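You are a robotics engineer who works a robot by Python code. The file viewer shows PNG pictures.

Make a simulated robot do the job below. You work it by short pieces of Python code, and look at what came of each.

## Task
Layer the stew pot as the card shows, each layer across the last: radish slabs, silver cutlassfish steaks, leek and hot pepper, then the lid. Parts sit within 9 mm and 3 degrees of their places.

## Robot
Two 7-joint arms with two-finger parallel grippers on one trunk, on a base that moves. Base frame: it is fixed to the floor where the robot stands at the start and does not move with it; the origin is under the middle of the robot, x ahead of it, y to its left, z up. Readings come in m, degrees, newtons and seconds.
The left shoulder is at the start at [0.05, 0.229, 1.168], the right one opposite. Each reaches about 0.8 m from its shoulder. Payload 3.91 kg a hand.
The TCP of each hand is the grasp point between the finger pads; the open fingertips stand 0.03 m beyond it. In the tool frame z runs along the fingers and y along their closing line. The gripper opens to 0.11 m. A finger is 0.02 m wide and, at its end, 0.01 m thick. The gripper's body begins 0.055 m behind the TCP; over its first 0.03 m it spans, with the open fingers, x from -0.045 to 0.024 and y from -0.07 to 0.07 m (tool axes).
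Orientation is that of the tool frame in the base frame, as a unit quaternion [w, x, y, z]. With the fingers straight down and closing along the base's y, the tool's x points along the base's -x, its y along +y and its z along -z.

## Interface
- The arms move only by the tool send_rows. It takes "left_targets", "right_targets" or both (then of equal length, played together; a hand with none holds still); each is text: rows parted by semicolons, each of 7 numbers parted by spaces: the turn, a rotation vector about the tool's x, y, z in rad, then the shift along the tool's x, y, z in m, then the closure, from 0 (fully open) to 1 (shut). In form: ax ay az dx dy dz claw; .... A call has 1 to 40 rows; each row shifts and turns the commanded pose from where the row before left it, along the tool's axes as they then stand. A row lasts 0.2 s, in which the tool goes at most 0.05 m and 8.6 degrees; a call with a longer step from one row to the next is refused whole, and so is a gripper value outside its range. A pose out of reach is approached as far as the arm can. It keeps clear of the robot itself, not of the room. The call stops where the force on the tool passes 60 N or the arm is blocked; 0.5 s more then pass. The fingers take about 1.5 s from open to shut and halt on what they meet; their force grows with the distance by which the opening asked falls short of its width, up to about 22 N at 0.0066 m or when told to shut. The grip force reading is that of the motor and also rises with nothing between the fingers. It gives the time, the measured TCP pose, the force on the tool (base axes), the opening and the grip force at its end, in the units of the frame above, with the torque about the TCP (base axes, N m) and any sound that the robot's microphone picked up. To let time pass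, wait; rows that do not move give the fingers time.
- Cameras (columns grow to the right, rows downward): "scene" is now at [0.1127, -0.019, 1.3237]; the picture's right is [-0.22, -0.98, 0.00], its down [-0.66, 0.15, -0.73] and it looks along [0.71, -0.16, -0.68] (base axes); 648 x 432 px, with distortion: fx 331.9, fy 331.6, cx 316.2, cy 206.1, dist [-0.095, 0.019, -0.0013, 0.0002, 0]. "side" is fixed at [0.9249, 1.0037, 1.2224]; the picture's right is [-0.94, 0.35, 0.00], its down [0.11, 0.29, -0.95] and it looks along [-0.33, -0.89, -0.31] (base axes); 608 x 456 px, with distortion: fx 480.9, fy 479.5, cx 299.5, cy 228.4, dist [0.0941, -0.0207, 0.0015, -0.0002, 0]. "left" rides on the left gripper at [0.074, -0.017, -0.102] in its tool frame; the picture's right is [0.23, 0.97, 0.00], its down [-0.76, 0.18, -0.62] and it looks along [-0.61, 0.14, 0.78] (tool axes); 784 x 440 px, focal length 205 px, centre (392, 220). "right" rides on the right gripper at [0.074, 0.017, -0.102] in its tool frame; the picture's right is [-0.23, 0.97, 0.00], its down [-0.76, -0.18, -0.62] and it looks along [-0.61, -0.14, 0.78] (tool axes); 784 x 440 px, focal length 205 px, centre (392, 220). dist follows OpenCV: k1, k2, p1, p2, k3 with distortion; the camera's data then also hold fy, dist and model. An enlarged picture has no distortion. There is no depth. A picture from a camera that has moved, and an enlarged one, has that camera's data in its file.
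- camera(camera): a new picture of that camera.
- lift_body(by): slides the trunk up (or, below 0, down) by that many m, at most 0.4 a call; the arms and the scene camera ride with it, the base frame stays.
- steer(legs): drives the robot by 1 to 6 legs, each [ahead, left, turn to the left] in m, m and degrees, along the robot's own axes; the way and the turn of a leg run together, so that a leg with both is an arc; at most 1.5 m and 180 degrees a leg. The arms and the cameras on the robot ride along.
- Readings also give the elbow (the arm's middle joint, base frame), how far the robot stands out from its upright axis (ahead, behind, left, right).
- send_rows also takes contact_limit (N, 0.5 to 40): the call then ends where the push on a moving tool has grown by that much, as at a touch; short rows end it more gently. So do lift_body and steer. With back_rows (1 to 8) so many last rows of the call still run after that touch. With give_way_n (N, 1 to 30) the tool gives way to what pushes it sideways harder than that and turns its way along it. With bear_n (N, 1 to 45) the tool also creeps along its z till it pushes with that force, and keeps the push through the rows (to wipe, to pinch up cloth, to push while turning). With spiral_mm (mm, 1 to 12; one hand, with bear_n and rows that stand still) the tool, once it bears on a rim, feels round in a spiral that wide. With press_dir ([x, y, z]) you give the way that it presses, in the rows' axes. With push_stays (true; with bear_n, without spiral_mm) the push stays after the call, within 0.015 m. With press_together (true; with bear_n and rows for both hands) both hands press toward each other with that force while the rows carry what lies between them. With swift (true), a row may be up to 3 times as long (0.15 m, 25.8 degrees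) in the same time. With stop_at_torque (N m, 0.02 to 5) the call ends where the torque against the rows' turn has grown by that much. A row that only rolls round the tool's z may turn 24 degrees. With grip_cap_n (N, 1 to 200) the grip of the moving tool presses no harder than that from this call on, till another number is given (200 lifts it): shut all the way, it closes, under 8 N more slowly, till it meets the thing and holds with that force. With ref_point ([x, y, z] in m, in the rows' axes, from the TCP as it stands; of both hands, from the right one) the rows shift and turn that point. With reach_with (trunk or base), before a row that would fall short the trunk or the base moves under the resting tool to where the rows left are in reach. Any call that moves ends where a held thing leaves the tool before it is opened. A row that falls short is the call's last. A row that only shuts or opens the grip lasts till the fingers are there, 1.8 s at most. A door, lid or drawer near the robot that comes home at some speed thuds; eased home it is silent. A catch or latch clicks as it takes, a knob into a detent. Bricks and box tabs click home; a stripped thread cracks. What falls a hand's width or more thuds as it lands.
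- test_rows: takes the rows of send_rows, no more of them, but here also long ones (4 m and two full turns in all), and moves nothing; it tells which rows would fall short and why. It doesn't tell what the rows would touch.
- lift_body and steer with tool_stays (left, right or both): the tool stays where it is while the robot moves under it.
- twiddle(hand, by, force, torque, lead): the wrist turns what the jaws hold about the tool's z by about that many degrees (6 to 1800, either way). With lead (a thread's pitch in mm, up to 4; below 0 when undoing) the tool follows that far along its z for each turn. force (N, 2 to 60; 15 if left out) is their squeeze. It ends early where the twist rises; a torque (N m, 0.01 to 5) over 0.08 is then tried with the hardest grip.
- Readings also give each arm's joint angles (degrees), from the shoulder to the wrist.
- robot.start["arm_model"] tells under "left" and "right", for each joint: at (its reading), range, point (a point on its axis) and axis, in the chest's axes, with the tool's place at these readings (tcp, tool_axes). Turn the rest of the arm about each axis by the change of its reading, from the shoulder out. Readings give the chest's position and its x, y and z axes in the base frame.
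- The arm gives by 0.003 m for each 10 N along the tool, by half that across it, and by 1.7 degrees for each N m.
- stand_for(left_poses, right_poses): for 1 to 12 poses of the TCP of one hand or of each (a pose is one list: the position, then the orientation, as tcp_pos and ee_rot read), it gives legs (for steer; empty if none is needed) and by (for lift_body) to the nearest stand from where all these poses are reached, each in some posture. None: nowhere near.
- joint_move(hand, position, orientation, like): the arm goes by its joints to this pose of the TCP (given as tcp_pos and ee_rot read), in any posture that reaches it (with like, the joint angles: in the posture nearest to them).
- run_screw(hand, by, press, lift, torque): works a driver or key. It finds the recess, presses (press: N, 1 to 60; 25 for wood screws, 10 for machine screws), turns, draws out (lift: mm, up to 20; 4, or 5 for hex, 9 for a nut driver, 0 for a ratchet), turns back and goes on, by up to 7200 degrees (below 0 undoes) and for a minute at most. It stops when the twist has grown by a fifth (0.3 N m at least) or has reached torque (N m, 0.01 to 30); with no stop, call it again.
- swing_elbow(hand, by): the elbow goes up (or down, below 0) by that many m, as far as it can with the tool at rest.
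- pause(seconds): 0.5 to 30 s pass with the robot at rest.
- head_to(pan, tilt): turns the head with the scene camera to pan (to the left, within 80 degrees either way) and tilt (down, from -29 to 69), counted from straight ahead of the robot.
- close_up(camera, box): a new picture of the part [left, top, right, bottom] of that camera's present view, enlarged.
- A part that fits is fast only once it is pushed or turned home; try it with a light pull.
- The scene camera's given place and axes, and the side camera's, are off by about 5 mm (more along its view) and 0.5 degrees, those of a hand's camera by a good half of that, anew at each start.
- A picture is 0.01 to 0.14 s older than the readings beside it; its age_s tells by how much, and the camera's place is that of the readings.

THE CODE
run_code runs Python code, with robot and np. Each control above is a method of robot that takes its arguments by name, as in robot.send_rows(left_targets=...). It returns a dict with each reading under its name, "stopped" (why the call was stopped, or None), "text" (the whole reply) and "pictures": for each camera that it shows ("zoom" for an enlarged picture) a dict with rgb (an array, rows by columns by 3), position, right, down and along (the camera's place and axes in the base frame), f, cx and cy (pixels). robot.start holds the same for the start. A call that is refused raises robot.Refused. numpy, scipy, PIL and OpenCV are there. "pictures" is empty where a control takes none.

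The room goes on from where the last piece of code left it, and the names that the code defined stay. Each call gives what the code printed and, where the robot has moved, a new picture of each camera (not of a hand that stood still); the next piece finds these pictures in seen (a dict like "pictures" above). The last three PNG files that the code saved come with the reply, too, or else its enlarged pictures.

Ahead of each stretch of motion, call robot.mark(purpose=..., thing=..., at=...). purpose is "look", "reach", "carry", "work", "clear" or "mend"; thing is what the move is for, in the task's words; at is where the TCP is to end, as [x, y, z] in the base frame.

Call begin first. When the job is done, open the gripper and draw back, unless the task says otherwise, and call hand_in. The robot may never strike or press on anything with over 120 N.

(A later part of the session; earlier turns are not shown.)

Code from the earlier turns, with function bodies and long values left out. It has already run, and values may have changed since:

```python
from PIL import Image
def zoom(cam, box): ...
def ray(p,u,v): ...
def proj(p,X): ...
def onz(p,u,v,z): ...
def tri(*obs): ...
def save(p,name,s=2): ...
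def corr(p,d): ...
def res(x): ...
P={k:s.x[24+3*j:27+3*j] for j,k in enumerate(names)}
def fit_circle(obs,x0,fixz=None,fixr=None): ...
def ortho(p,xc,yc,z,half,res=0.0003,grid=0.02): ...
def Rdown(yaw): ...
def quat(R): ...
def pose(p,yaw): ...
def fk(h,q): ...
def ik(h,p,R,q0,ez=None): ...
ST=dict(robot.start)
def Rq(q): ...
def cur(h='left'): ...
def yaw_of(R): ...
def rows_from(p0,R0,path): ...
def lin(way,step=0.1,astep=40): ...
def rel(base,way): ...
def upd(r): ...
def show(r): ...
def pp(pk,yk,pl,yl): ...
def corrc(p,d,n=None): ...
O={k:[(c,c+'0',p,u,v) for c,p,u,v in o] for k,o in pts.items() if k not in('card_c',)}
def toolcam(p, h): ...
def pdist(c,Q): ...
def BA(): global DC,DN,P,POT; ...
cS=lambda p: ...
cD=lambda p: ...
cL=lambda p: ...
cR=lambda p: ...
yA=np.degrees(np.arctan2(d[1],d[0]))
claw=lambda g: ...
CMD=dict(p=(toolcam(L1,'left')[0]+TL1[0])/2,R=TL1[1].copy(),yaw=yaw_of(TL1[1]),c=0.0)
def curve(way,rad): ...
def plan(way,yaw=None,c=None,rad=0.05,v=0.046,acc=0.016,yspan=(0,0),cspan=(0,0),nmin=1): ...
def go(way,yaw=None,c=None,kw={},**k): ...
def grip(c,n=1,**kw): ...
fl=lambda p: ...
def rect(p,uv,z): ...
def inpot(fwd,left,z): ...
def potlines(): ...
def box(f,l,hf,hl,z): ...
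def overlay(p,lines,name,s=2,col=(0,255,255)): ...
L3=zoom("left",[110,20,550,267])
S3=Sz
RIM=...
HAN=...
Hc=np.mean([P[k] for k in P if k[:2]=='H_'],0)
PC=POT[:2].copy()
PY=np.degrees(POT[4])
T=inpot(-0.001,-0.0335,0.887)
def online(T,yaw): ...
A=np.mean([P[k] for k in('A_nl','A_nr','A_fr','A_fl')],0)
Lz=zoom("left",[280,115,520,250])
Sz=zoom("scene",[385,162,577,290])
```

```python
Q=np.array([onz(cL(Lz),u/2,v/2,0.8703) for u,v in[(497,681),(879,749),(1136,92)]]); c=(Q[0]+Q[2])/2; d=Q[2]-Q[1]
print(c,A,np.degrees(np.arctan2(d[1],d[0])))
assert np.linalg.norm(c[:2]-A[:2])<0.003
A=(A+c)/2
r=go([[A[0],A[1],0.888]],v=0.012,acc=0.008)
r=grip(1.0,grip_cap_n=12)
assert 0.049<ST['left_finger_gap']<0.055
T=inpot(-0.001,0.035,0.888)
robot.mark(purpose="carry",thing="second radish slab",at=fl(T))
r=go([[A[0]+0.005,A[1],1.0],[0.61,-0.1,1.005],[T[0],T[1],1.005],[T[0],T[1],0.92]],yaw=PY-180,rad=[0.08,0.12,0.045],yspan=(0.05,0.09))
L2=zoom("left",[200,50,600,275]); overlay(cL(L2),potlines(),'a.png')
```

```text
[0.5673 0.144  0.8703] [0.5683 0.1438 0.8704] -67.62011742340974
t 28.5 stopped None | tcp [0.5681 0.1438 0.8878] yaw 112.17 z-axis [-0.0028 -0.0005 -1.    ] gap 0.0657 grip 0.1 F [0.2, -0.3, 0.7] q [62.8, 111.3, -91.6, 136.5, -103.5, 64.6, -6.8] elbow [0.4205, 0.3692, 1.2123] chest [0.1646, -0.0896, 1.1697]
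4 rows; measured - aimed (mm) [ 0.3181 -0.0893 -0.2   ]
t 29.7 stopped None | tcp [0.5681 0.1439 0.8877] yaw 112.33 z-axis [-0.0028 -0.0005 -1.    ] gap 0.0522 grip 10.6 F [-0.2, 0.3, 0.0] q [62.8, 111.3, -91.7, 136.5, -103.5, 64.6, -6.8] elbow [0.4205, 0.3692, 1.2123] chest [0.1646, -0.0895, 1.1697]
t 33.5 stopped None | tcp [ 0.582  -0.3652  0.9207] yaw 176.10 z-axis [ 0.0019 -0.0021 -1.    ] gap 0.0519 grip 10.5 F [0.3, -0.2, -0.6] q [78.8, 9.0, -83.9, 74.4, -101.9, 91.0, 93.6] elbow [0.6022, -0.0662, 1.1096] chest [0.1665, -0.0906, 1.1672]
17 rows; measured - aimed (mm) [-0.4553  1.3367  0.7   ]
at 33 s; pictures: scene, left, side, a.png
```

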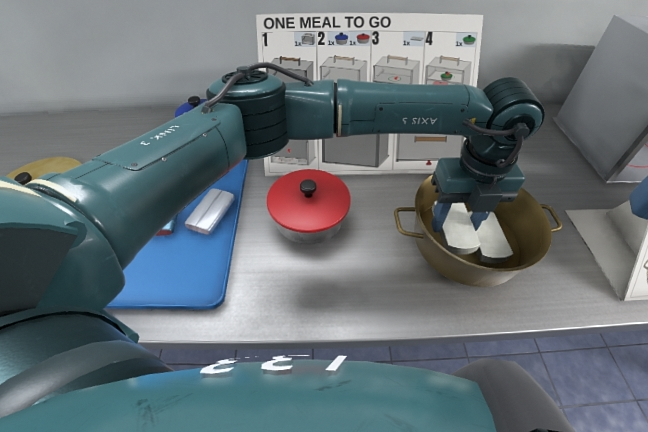

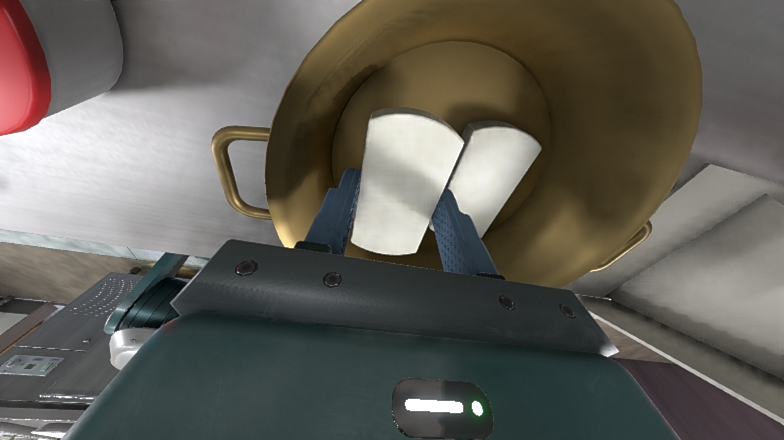

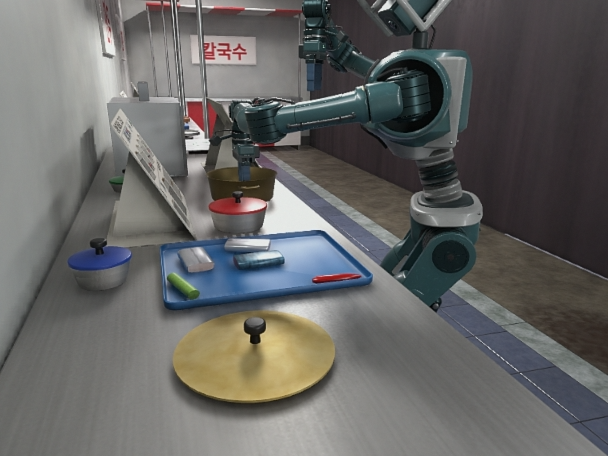

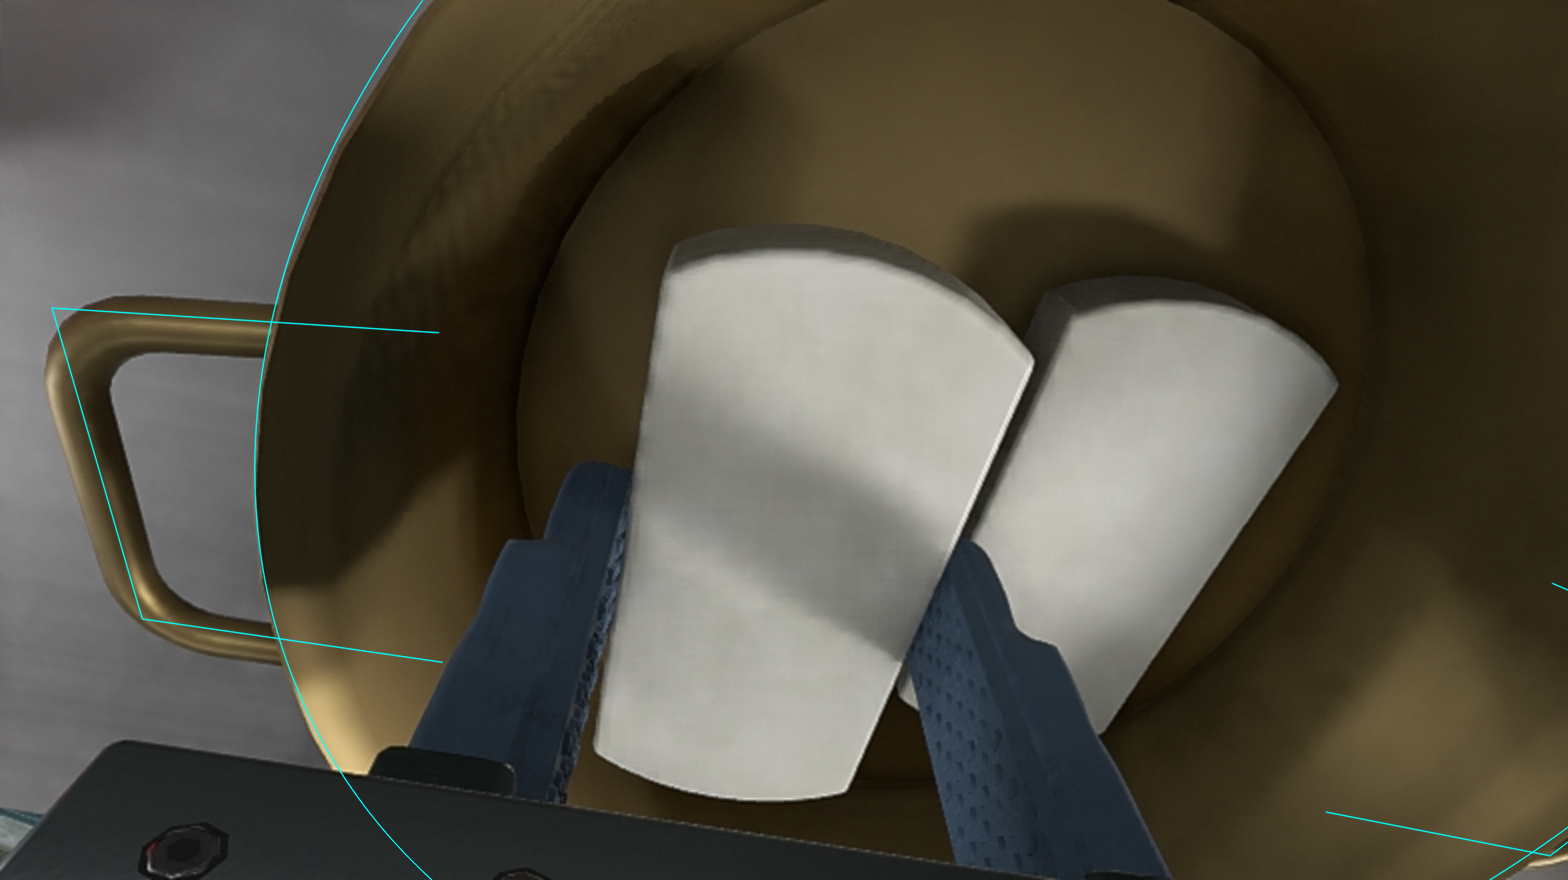

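```python
def topot(X):
    a=np.radians(PY); d=np.array(X)[:2]-PC; return np.round(1000*np.array([d[0]*np.cos(a)+d[1]*np.sin(a),-d[0]*np.sin(a)+d[1]*np.cos(a)]),1)
zt=toolcam(L2,'left')[0][2]
print('held',[topot(onz(cL(L2),u/2,v/2,zt-0.0175)) for u,v in[(666,278),(1035,362),(848,792),(594,750)]])
print('laid',[topot(onz(cL(L2),u/2,v/2,0.8705)) for u,v in[(1072,318),(1339,385),(1104,733),(898,693)]])
```

```text
held [array([42.2, 61.3]), array([42.9,  9.2]), array([-46.4,   9.1]), array([-45.9,  61.5])]
laid [array([43.9, -7.1]), array([ 44.1, -60.2]), array([-44.7, -60.3]), array([-43.7,  -5.8])]
at 33 s; pictures: none, as the robot has not moved
```

```python
T=inpot(0.0,0.0345,0.888)
robot.mark(purpose="carry",thing="second radish slab",at=fl(T))
r=go([[T[0],T[1],0.886]],v=0.005,acc=0.0015,kw=dict(contact_limit=3))
if r['stopped']: online(T,PY-180)
assert cur()[0][2]<0.891
robot.mark(purpose="clear",thing="second radish slab",at=fl(T))
r=grip(claw(0.059))
F1=np.array([0.802,0.0895,0.887]); yF1=3.65-180
robot.mark(purpose="reach",thing="cutlassfish steak",at=fl(F1))
r=go([[T[0],T[1],1.005],[0.68,-0.06,1.0],[F1[0],F1[1],0.98],[F1[0],F1[1],0.92]],yaw=yF1,c=claw(0.106),rad=[0.06,0.12,0.05],yspan=(0.08,0.03),cspan=(0.1,0.15))
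Lz=zoom("left",[270,110,550,267]); Image.fromarray(ortho(cL(Lz),0.77,0.08,0.868,0.09,0.0002,0.01)).save('a.png')
Sz=zoom("scene",[385,162,577,290]); overlay(cS(Sz),potlines()+[box(0,s*0.0323,0.0442,0.0265,0.8705) for s in(1,-1)],'b.png')
```

```text
t 36.1 stopped stopped in row 10 (left hand): the force on the tool changed by as much as was asked; the commanded pose now lies on the row's line, as far along as the tool got | tcp [ 0.5836 -0.367   0.8867] yaw 176.10 z-axis [ 0.0019 -0.0021 -1.    ] gap 0.0519 grip 11.0 F [0.0, 0.0, 0.3] q [76.1, 8.4, -85.7, 72.3, -103.9, 87.8, 92.5] elbow [0.5974, -0.0678, 1.0927] chest [0.1663, -0.0906, 1.1672]
10 rows; measured - aimed (mm) [0.1801 0.102  0.7   ]
t 36.7 stopped None | tcp [ 0.5836 -0.367   0.8867] yaw 176.10 z-axis [ 0.0019 -0.0021 -1.    ] gap 0.0589 grip 0.0 F [0.1, -0.4, -0.3] q [76.1, 8.4, -85.7, 72.3, -103.9, 87.8, 92.5] elbow [0.5974, -0.0678, 1.0927] chest [0.1663, -0.0906, 1.1672]
t 40.5 stopped None | tcp [0.8023 0.0909 0.9201] yaw -176.22 z-axis [ 0.  0. -1.] gap 0.107 grip 0.0 F [0.3, -0.3, 0.2] q [68.6, 76.1, -73.7, 85.6, -94.8, 85.0, 45.7] elbow [0.5652, 0.2779, 1.1383] chest [0.1664, -0.0905, 1.1672]
17 rows; measured - aimed (mm) [0.3 1.4 0.1]
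at 40 s; pictures: scene, left, side, a.png, b.png
```

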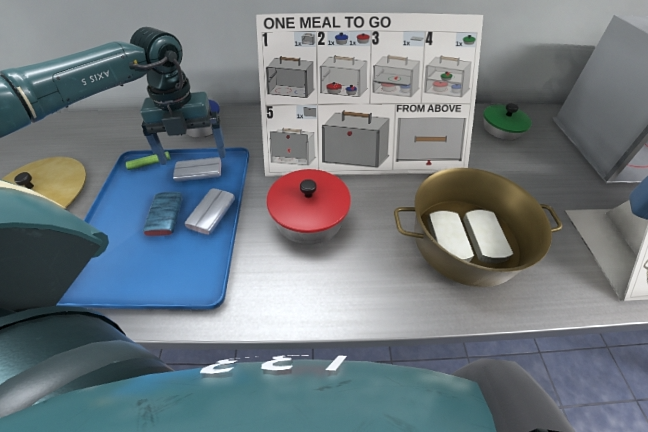

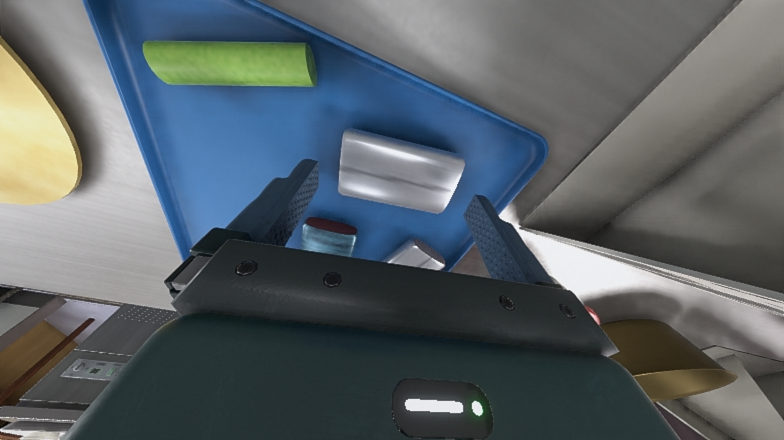

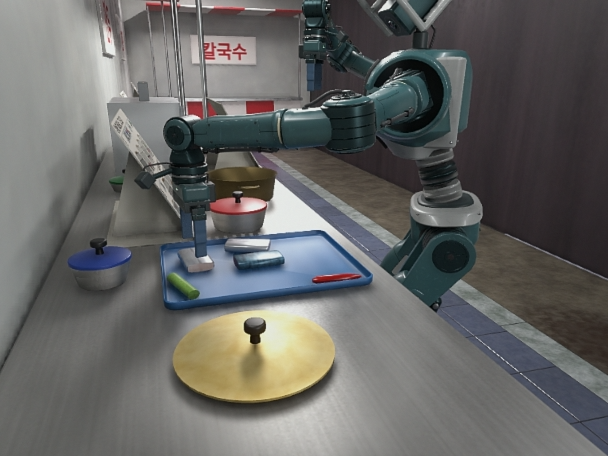

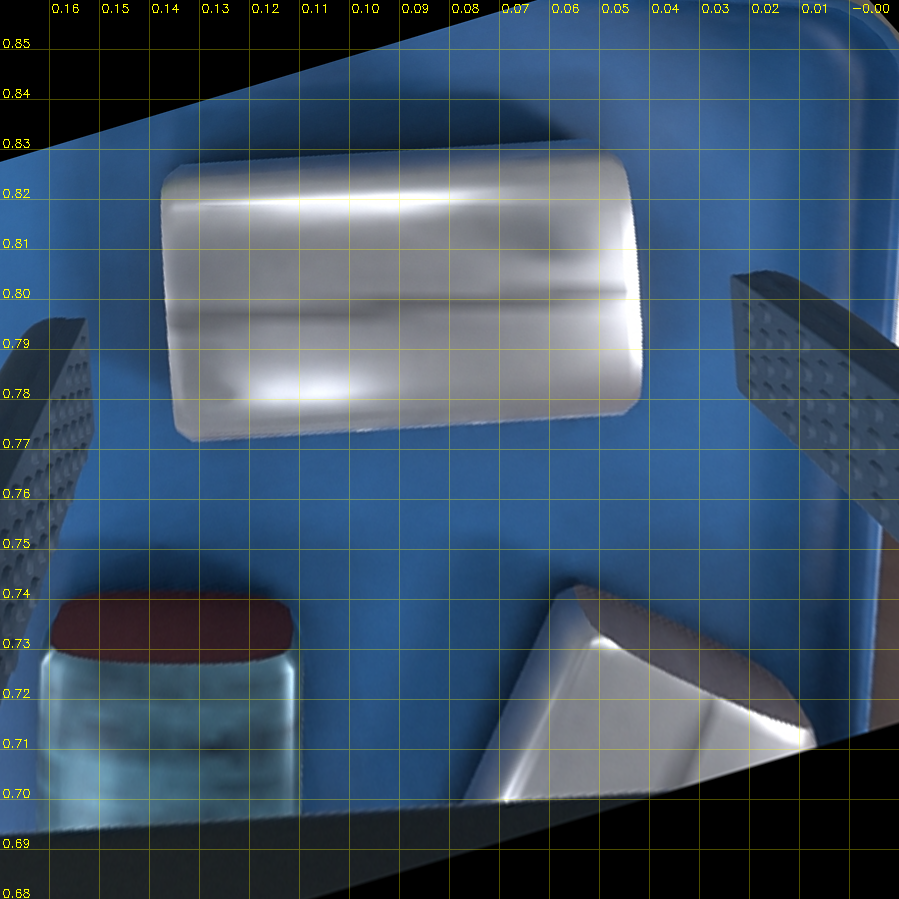

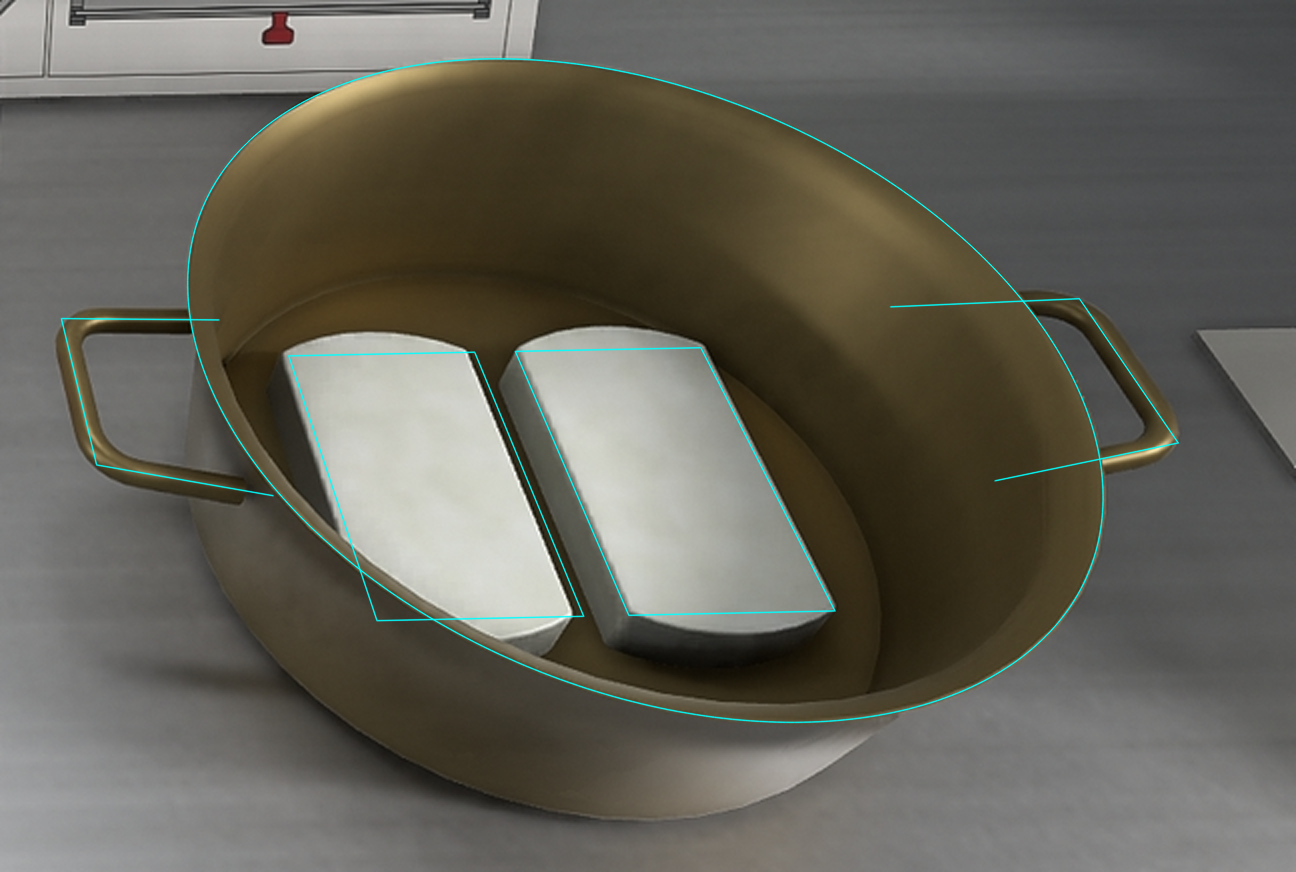

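```python
F1=np.array([0.801,0.0895,0.887])
r=go([F1],v=0.014,acc=0.008)
r=grip(1.0,grip_cap_n=12)
assert 0.087<ST['left_finger_gap']<0.096
T=inpot(0.0305,0.0,0.904)
robot.mark(purpose="carry",thing="cutlassfish steak",at=fl(T))
r=go([[F1[0],F1[1],1.0],[0.68,-0.08,1.005],[T[0],T[1],1.005],[T[0],T[1],0.918]],yaw=PY-180,rad=[0.07,0.12,0.04],yspan=(0.05,0.09))
L2=zoom("left",[200,50,600,275]); overlay(cL(L2),potlines()+[box(0.031,0,0.0265,0.046,cur()[0][2]-0.019)],'a.png')
Sz=zoom("scene",[385,162,577,290]); overlay(cS(Sz),potlines()+[box(0.031,0,0.0265,0.046,cur()[0][2]-0.019)],'b.png')
```

```text
t 41.5 stopped None | tcp [0.8016 0.0895 0.8876] yaw -176.22 z-axis [ 0.  0. -1.] gap 0.107 grip 0.0 F [0.9, 0.0, -0.2] q [68.6, 75.3, -79.4, 84.6, -94.5, 79.4, 46.0] elbow [0.569, 0.2722, 1.1337] chest [0.1664, -0.0905, 1.1672]
4 rows; measured - aimed (mm) [0.6 0.  0.6]
t 43.2 stopped None | tcp [0.8017 0.0894 0.888 ] yaw -176.22 z-axis [ 0.  0. -1.] gap 0.088 grip 10.3 F [-0.1, -0.3, -0.4] q [68.6, 75.3, -79.3, 84.7, -94.5, 79.4, 45.9] elbow [0.569, 0.2722, 1.1337] chest [0.1663, -0.0906, 1.1672]
t 47.5 stopped None | tcp [ 0.612  -0.404   0.9195] yaw 176.33 z-axis [ 0.0001  0.002  -1.    ] gap 0.0878 grip 10.8 F [-0.1, 0.6, -0.1] q [79.7, 0.5, -82.9, 55.6, -102.4, 90.1, 83.6] elbow [0.578, -0.1041, 1.116] chest [0.1663, -0.0906, 1.1672]
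18 rows; measured - aimed (mm) [ 0.4373 -0.4496  1.5   ]
at 47 s; pictures: scene, left, side, a.png, b.png
```

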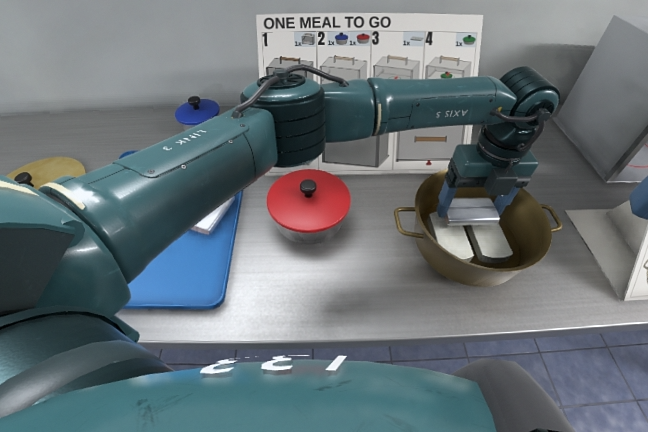

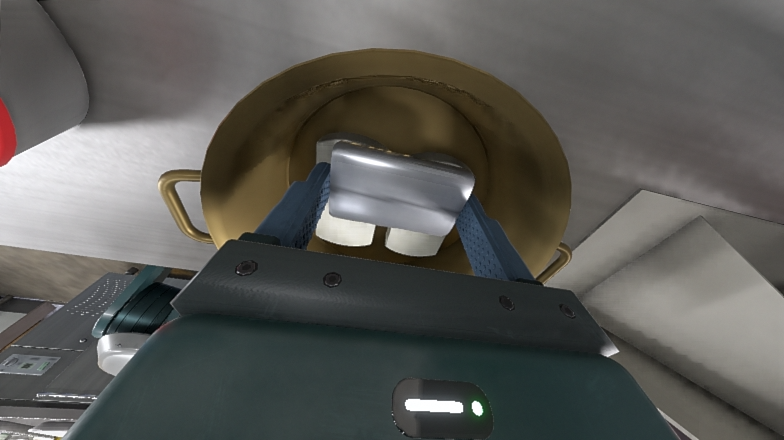

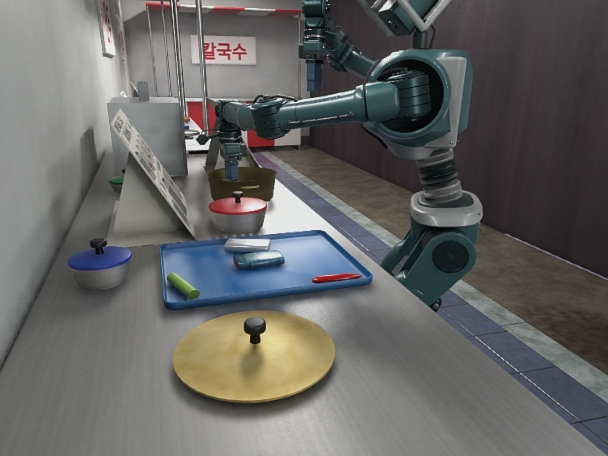

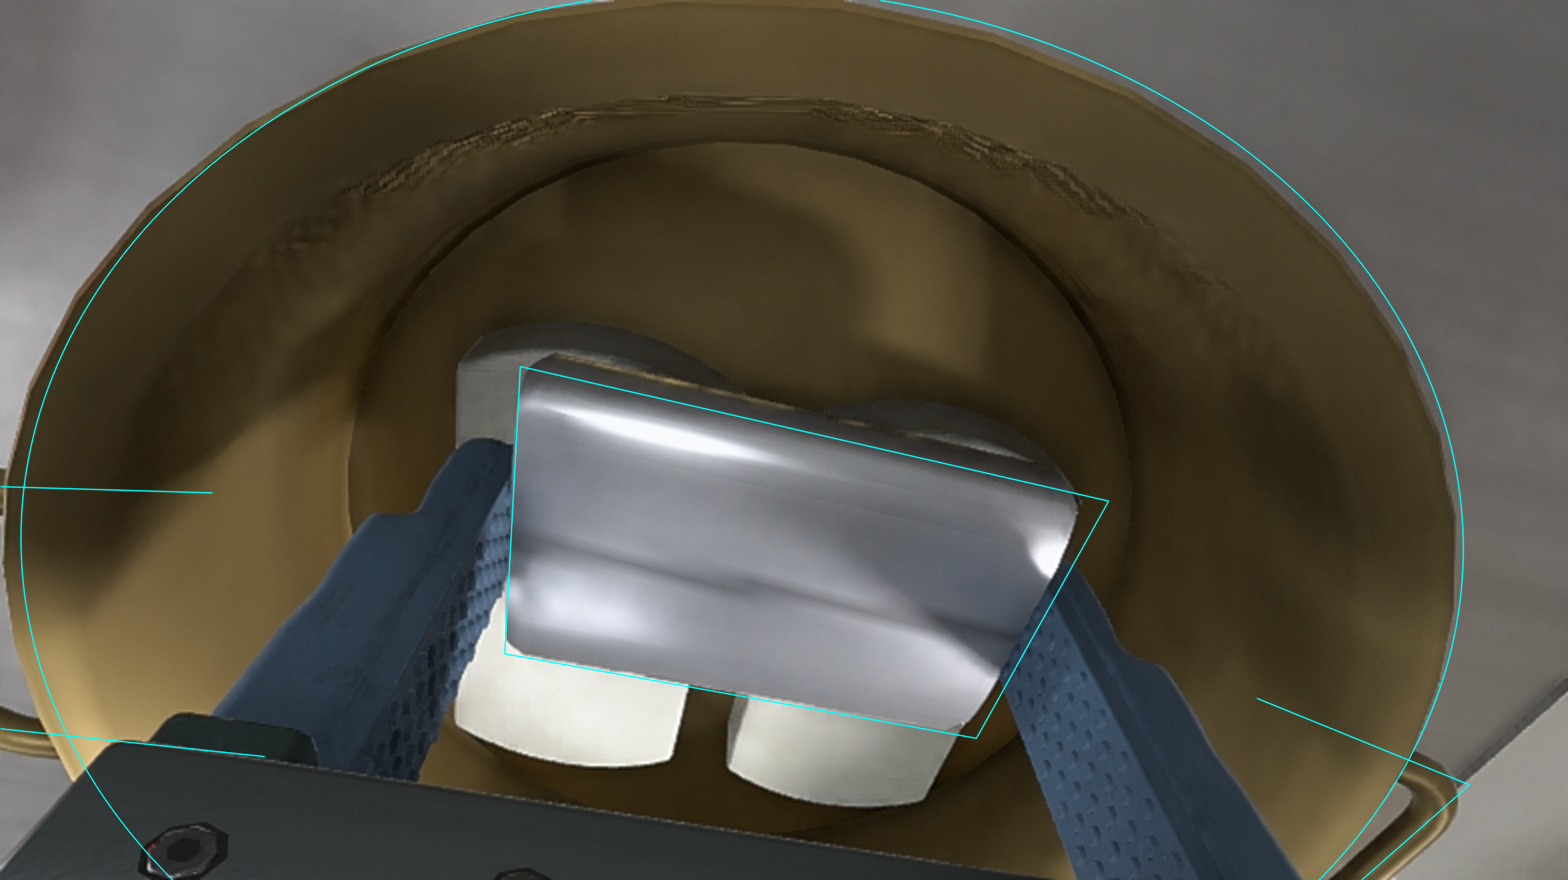

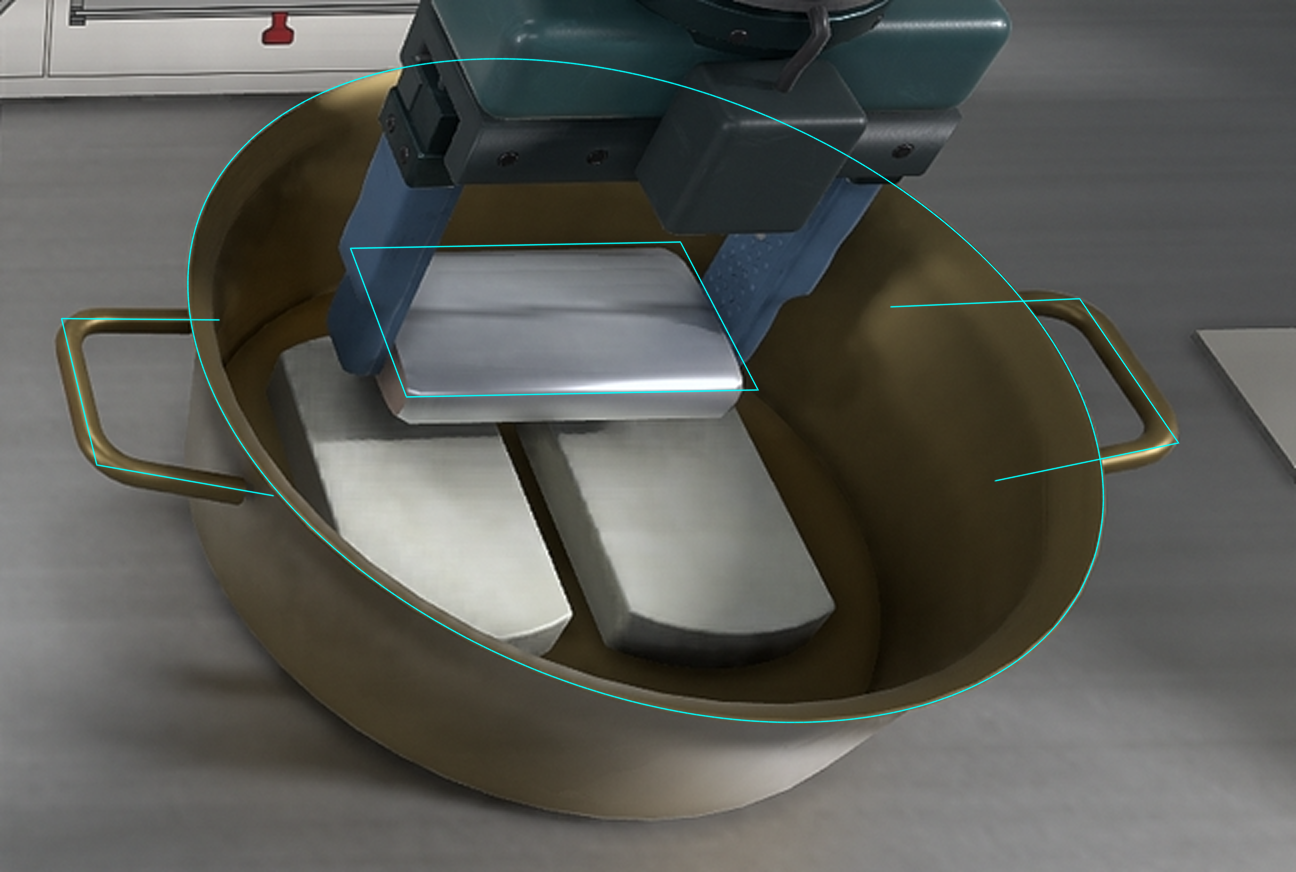

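```python
r=go([[T[0],T[1],0.901]],v=0.004,acc=0.0015,kw=dict(contact_limit=2.5))
if r['stopped']: online(T,PY-180)
assert cur()[0][2]<0.908
robot.mark(purpose="clear",thing="cutlassfish steak",at=fl(T))
r=grip(claw(0.105))
F2=np.array([0.6814,0.047,0.887]); yF2=-114
robot.mark(purpose="reach",thing="second cutlassfish steak",at=fl(F2))
r=go([[T[0],T[1],1.0],[0.655,-0.12,1.0],[F2[0],F2[1],0.99],[F2[0],F2[1],0.92]],yaw=yF2,rad=[0.05,0.1,0.05],yspan=(0.06,0.02))
Lz=zoom("left",[270,110,550,267]); Image.fromarray(ortho(cL(Lz),F2[0],F2[1],0.868,0.08,0.0002,0.01)).save('a.png')
Sz=zoom("scene",[385,162,577,290]); overlay(cS(Sz),potlines()+[box(0.0305,0,0.0265,0.045,0.885)],'b.png')
```

```text
t 49.3 stopped stopped in row 7 (left hand): the force on the tool changed by as much as was asked; the commanded pose now lies on the row's line, as far along as the tool got | tcp [ 0.6117 -0.4031  0.9064] yaw 176.33 z-axis [ 0.0001  0.002  -1.    ] gap 0.0878 grip 10.3 F [-0.4, 0.5, 0.7] q [78.6, 0.3, -83.5, 54.9, -102.9, 88.8, 83.3] elbow [0.5765, -0.1078, 1.1039] chest [0.1663, -0.0905, 1.1672]
7 rows; measured - aimed (mm) [0.1373 0.4504 5.4   ]
t 49.9 stopped None | tcp [ 0.6118 -0.403   0.9063] yaw 176.33 z-axis [ 0.0001  0.002  -1.    ] gap 0.1048 grip 0.1 F [-0.6, -0.4, 0.4] q [78.6, 0.3, -83.5, 55.0, -102.9, 88.8, 83.3] elbow [0.5778, -0.1031, 1.1096] chest [0.1663, -0.0906, 1.1672]
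t 53.5 stopped None | tcp [0.6829 0.0473 0.9188] yaw -113.99 z-axis [-0.0028  0.0006 -1.    ] gap 0.1048 grip 0.0 F [-0.7, -0.2, -0.6] q [64.4, 84.4, -74.0, 116.0, -96.1, 82.7, 130.6] elbow [0.5387, 0.3036, 1.1535] chest [0.1663, -0.0906, 1.1672]
16 rows; measured - aimed (mm) [ 1.5  0.3 -1.2]
at 53 s; pictures: scene, left, side, a.png, b.png
```

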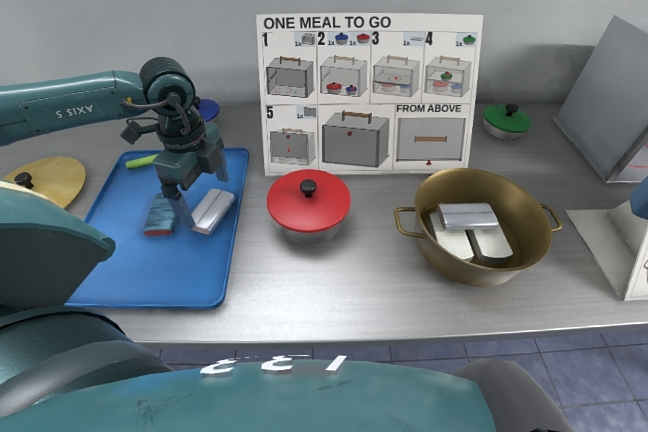

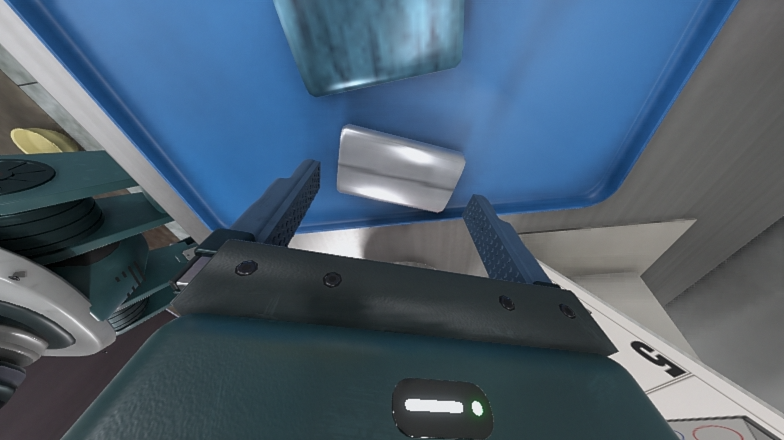

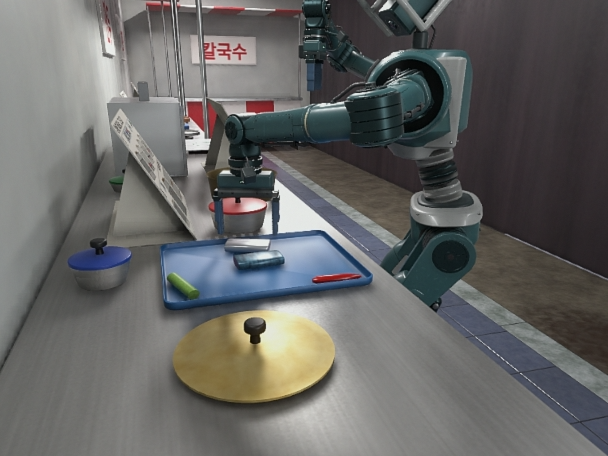

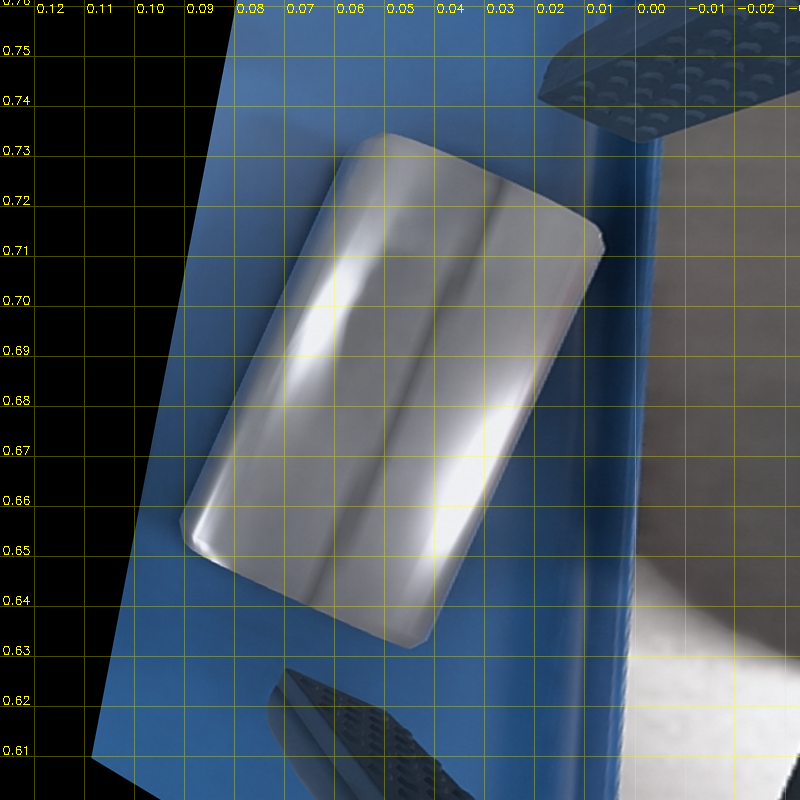

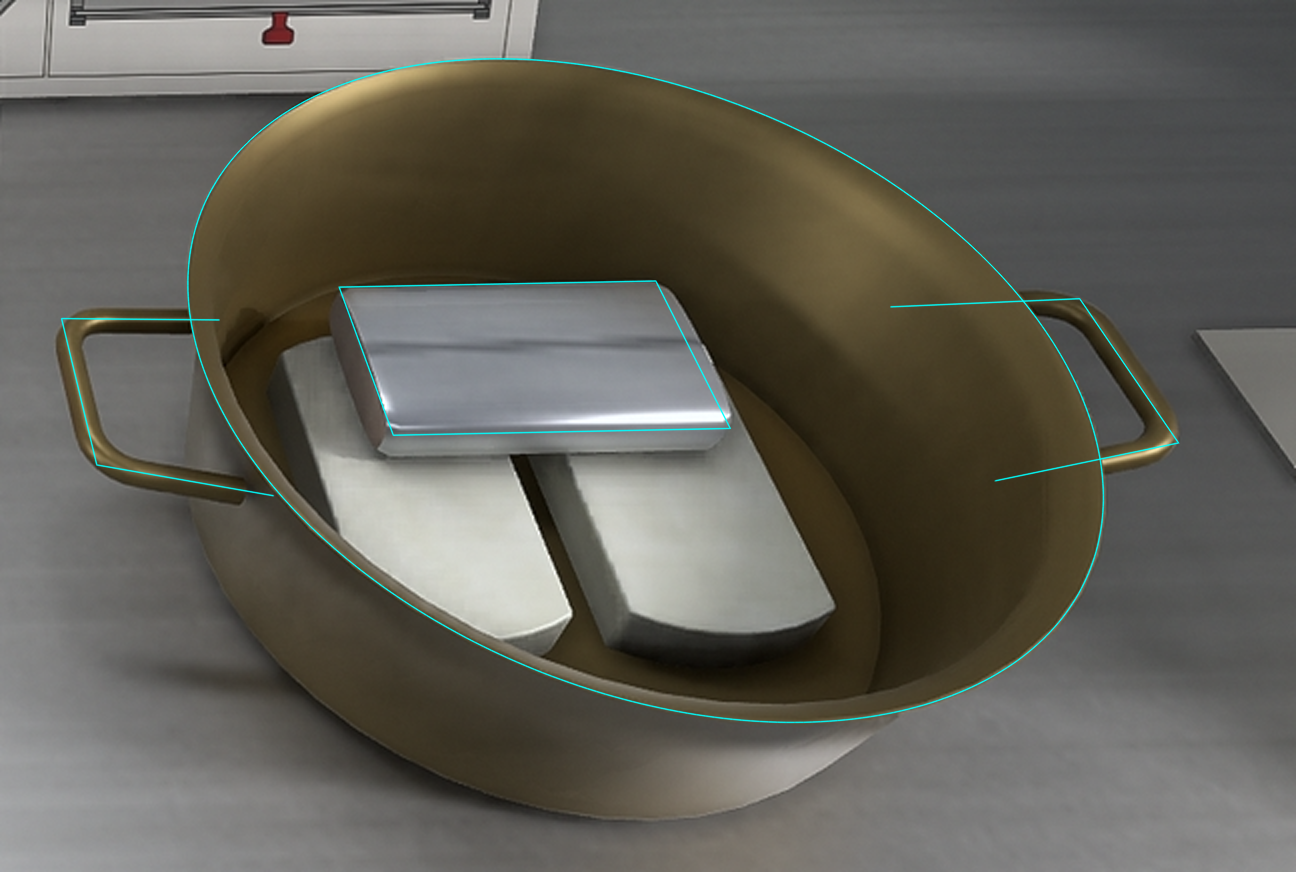

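```python
F2=np.array([0.682,0.048,0.8875])
r=go([F2],yaw=-114.7,v=0.014,acc=0.008)
r=grip(1.0,grip_cap_n=12)
assert 0.085<ST['left_finger_gap']<0.094
T=inpot(-0.031,0.0005,0.906)
robot.mark(purpose="carry",thing="second cutlassfish steak",at=fl(T))
r=go([[F2[0],F2[1],1.005],[T[0],T[1],1.005],[T[0],T[1],0.925]],yaw=PY-180,rad=[0.06,0.05],yspan=(0.05,0.08))
z=cur()[0][2]-0.021
L2=zoom("left",[200,50,600,275]); overlay(cL(L2),potlines()+[box(-0.0305,0,0.0265,0.045,z),box(0.0305,0,0.0265,0.045,0.885)],'a.png')
Sz=zoom("scene",[385,162,577,290]); overlay(cS(Sz),potlines()+[box(-0.0305,0,0.0265,0.045,z)],'b.png')
```

```text
t 54.7 stopped None | tcp [0.6831 0.0485 0.8858] yaw -114.50 z-axis [-0.0038  0.0023 -1.    ] gap 0.1048 grip 0.1 F [0.2, -1.2, -0.4] q [60.9, 83.2, -76.1, 114.4, -99.2, 77.8, 130.1] elbow [0.5443, 0.3052, 1.1438] chest [0.1664, -0.0906, 1.1672]
4 rows; measured - aimed (mm) [ 1.1  0.5 -1.7]
t 56.3 stopped None | tcp [0.6829 0.0485 0.886 ] yaw -114.50 z-axis [-0.0038  0.0023 -1.    ] gap 0.0882 grip 10.1 F [-0.4, 0.1, 0.0] q [60.9, 83.2, -76.1, 114.5, -99.2, 77.9, 130.1] elbow [0.5443, 0.3052, 1.1438] chest [0.1663, -0.0906, 1.1672]
t 59.9 stopped None | tcp [ 0.5509 -0.3996  0.9243] yaw 175.99 z-axis [-0.002   0.0001 -1.    ] gap 0.0878 grip 11.0 F [0.3, 0.2, -0.7] q [79.0, 1.5, -83.3, 69.1, -102.5, 91.9, 95.6] elbow [0.5827, -0.101, 1.1084] chest [0.1657, -0.0894, 1.1654]
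16 rows; measured - aimed (mm) [ 0.6685 -0.6306 -0.7   ]
at 60 s; pictures: scene, left, side, a.png, b.png
```

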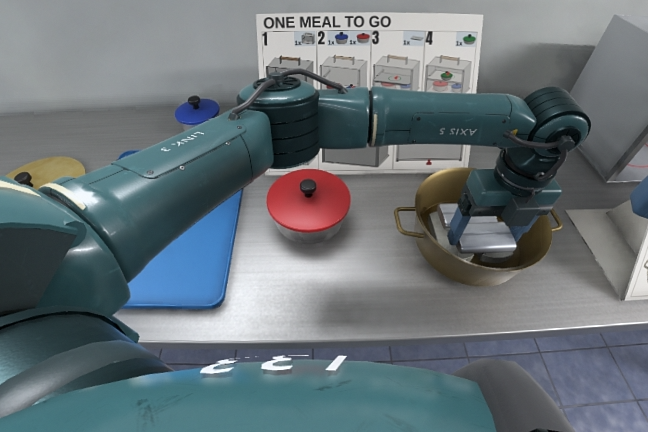

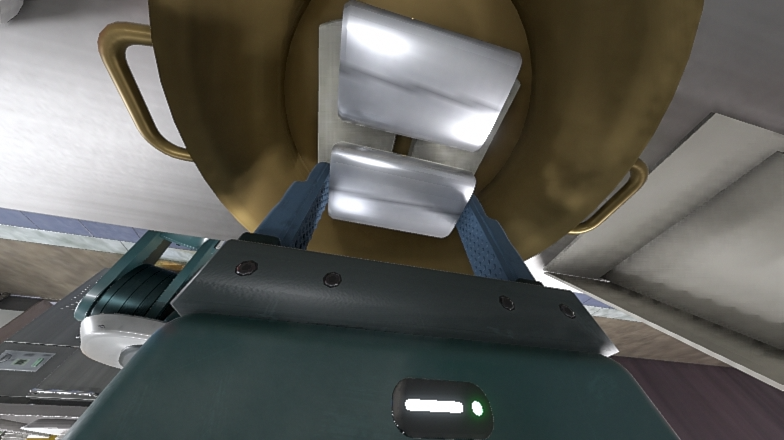

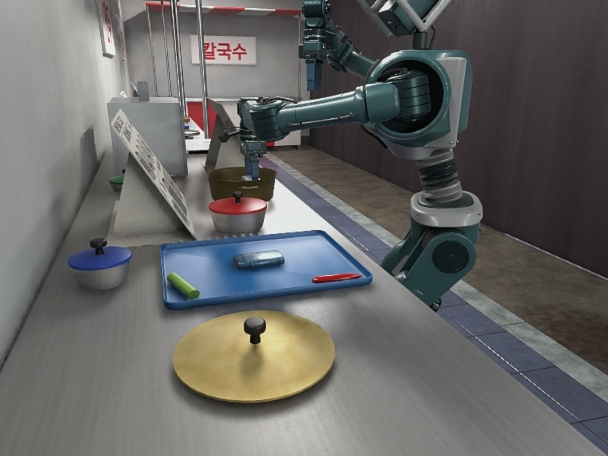

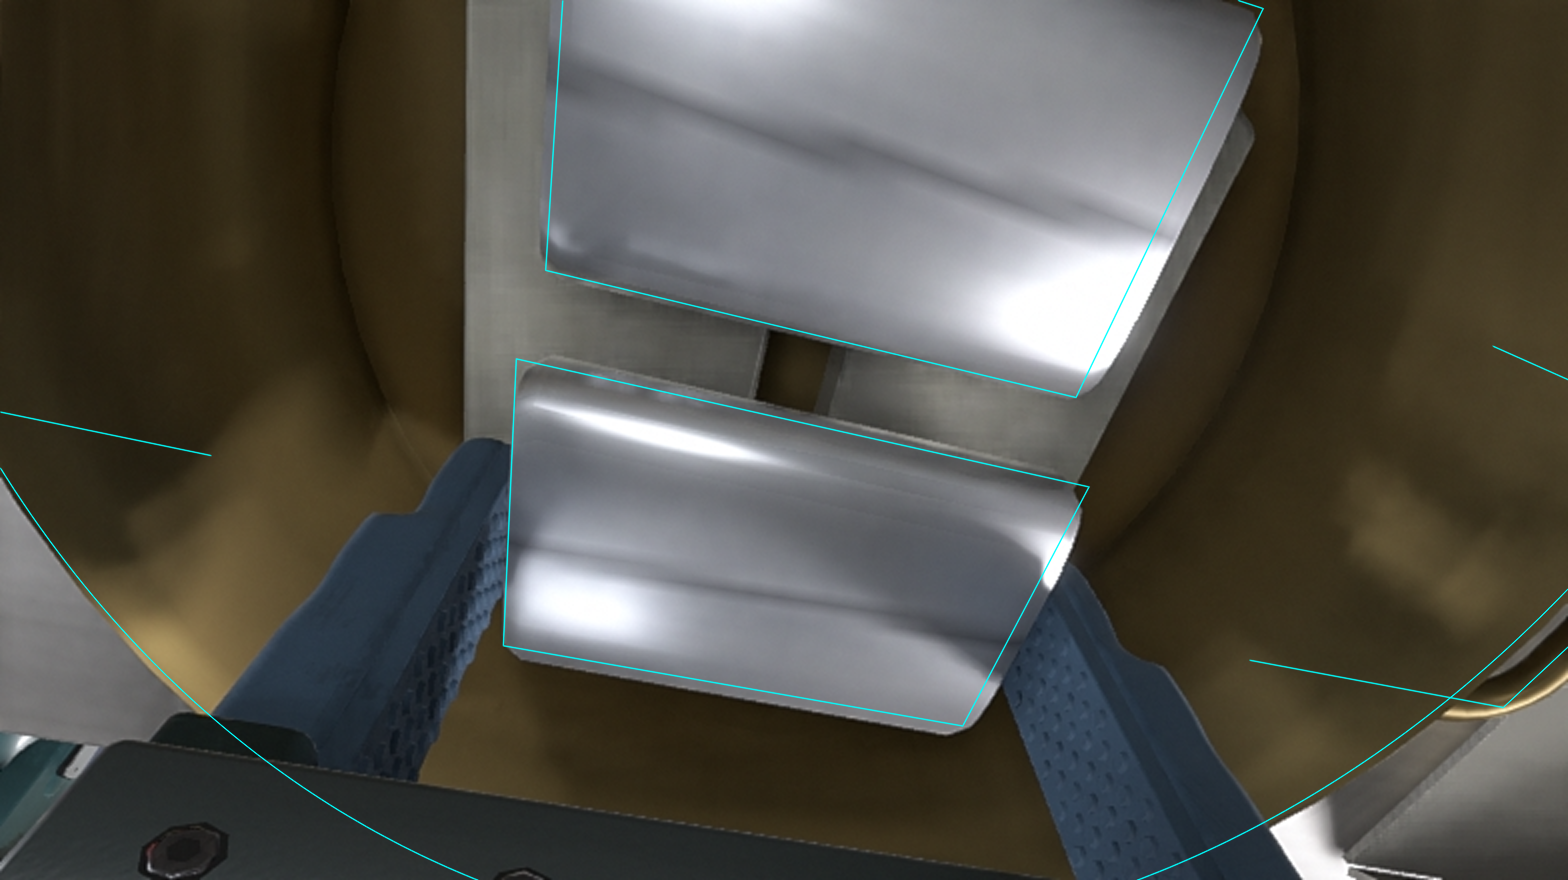

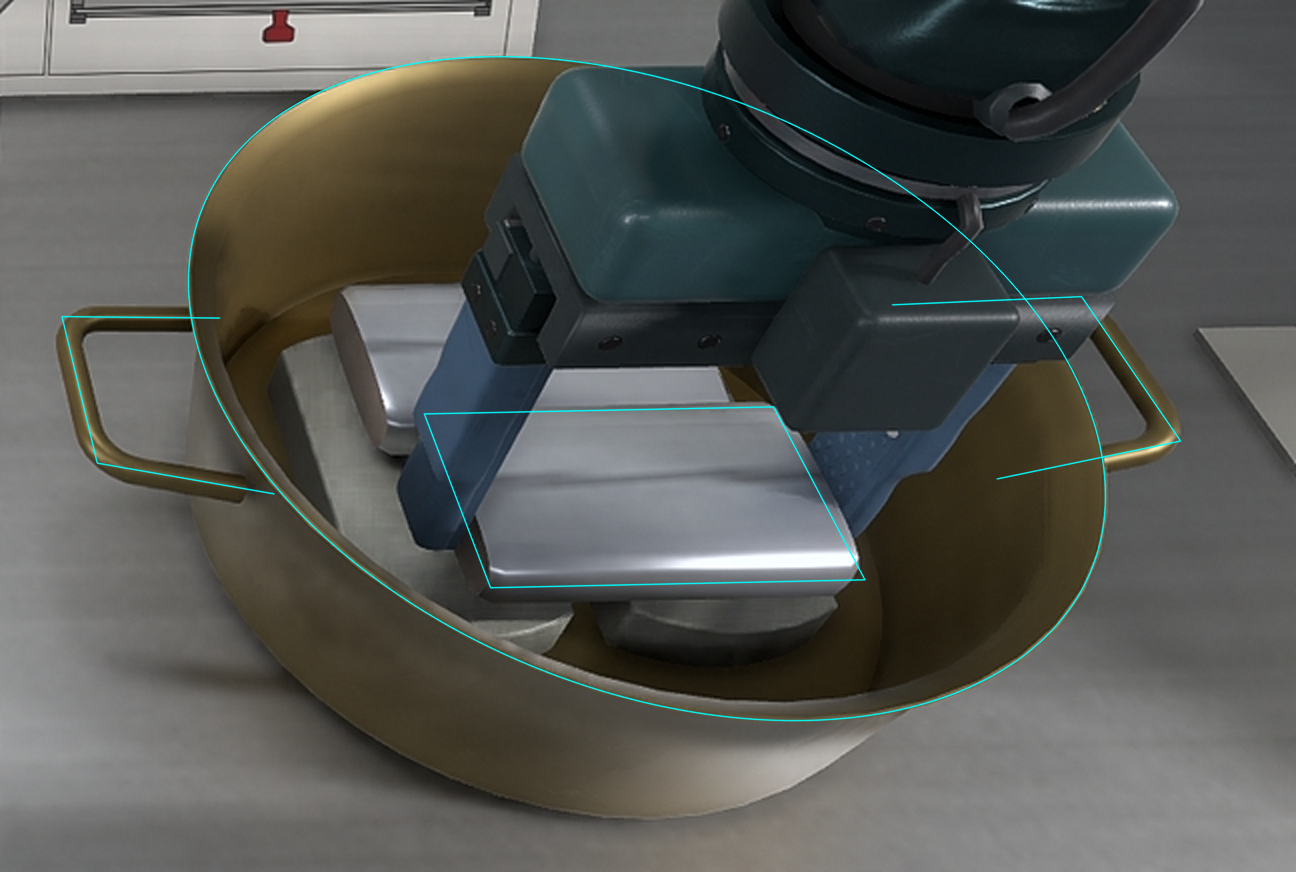

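```python
r=go([[T[0],T[1],0.901]],v=0.005,acc=0.0015,kw=dict(contact_limit=2.5))
if r['stopped']: online(T,PY-180)
assert cur()[0][2]<0.908
robot.mark(purpose="clear",thing="second cutlassfish steak",at=fl(T))
r=grip(claw(0.102))
K=np.array([0.8415,0.2056,0.887]); yK=-254.1
robot.mark(purpose="reach",thing="leek",at=fl(K))
r=go([[T[0],T[1],1.0],[0.66,-0.02,1.0],[K[0],K[1],0.97],[K[0],K[1],0.915]],yaw=yK,c=claw(0.029),rad=[0.05,0.15,0.04],yspan=(0.08,0.03),cspan=(0.09,0.2))
Lz=zoom("left",[300,90,540,250]); Image.fromarray(ortho(cL(Lz),K[0],K[1],0.864,0.07,0.0002,0.01)).save('a.png')
Sz=zoom("scene",[385,162,577,290]); overlay(cS(Sz),potlines()+[box(s*0.0305,0,0.0265,0.045,0.886) for s in(1,-1)],'b.png')
```

```text
t 62.0 stopped stopped in row 8 (left hand): the force on the tool changed by as much as was asked; the commanded pose now lies on the row's line, as far along as the tool got | tcp [ 0.5501 -0.399   0.9055] yaw 175.99 z-axis [-0.002   0.0001 -1.    ] gap 0.0878 grip 10.5 F [0.0, -0.4, 0.7] q [77.3, 1.5, -84.5, 68.3, -103.6, 90.0, 95.1] elbow [0.5801, -0.1002, 1.0983] chest [0.1655, -0.0892, 1.1653]
8 rows; measured - aimed (mm) [-0.1315 -0.0306  4.5   ]
t 62.5 stopped None | tcp [ 0.5501 -0.3991  0.9054] yaw 175.99 z-axis [-0.002   0.0001 -1.    ] gap 0.1019 grip 0.0 F [-0.1, 0.6, -0.2] q [77.3, 1.5, -84.5, 68.3, -103.6, 90.0, 95.1] elbow [0.5801, -0.1002, 1.0983] chest [0.1656, -0.0892, 1.1654]
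t 66.9 stopped None | tcp [0.8429 0.2069 0.9135] yaw 105.94 z-axis [-0.0004  0.0028 -1.    ] gap 0.029 grip 0.0 F [-0.2, -0.8, 0.1] q [69.7, 79.5, -76.8, 66.9, -90.8, 82.4, -54.2] elbow [0.5546, 0.2896, 1.1429] chest [0.1655, -0.0888, 1.1646]
20 rows; measured - aimed (mm) [ 1.4  1.3 -1.5]
at 67 s; pictures: scene, left, side, a.png, b.png
```

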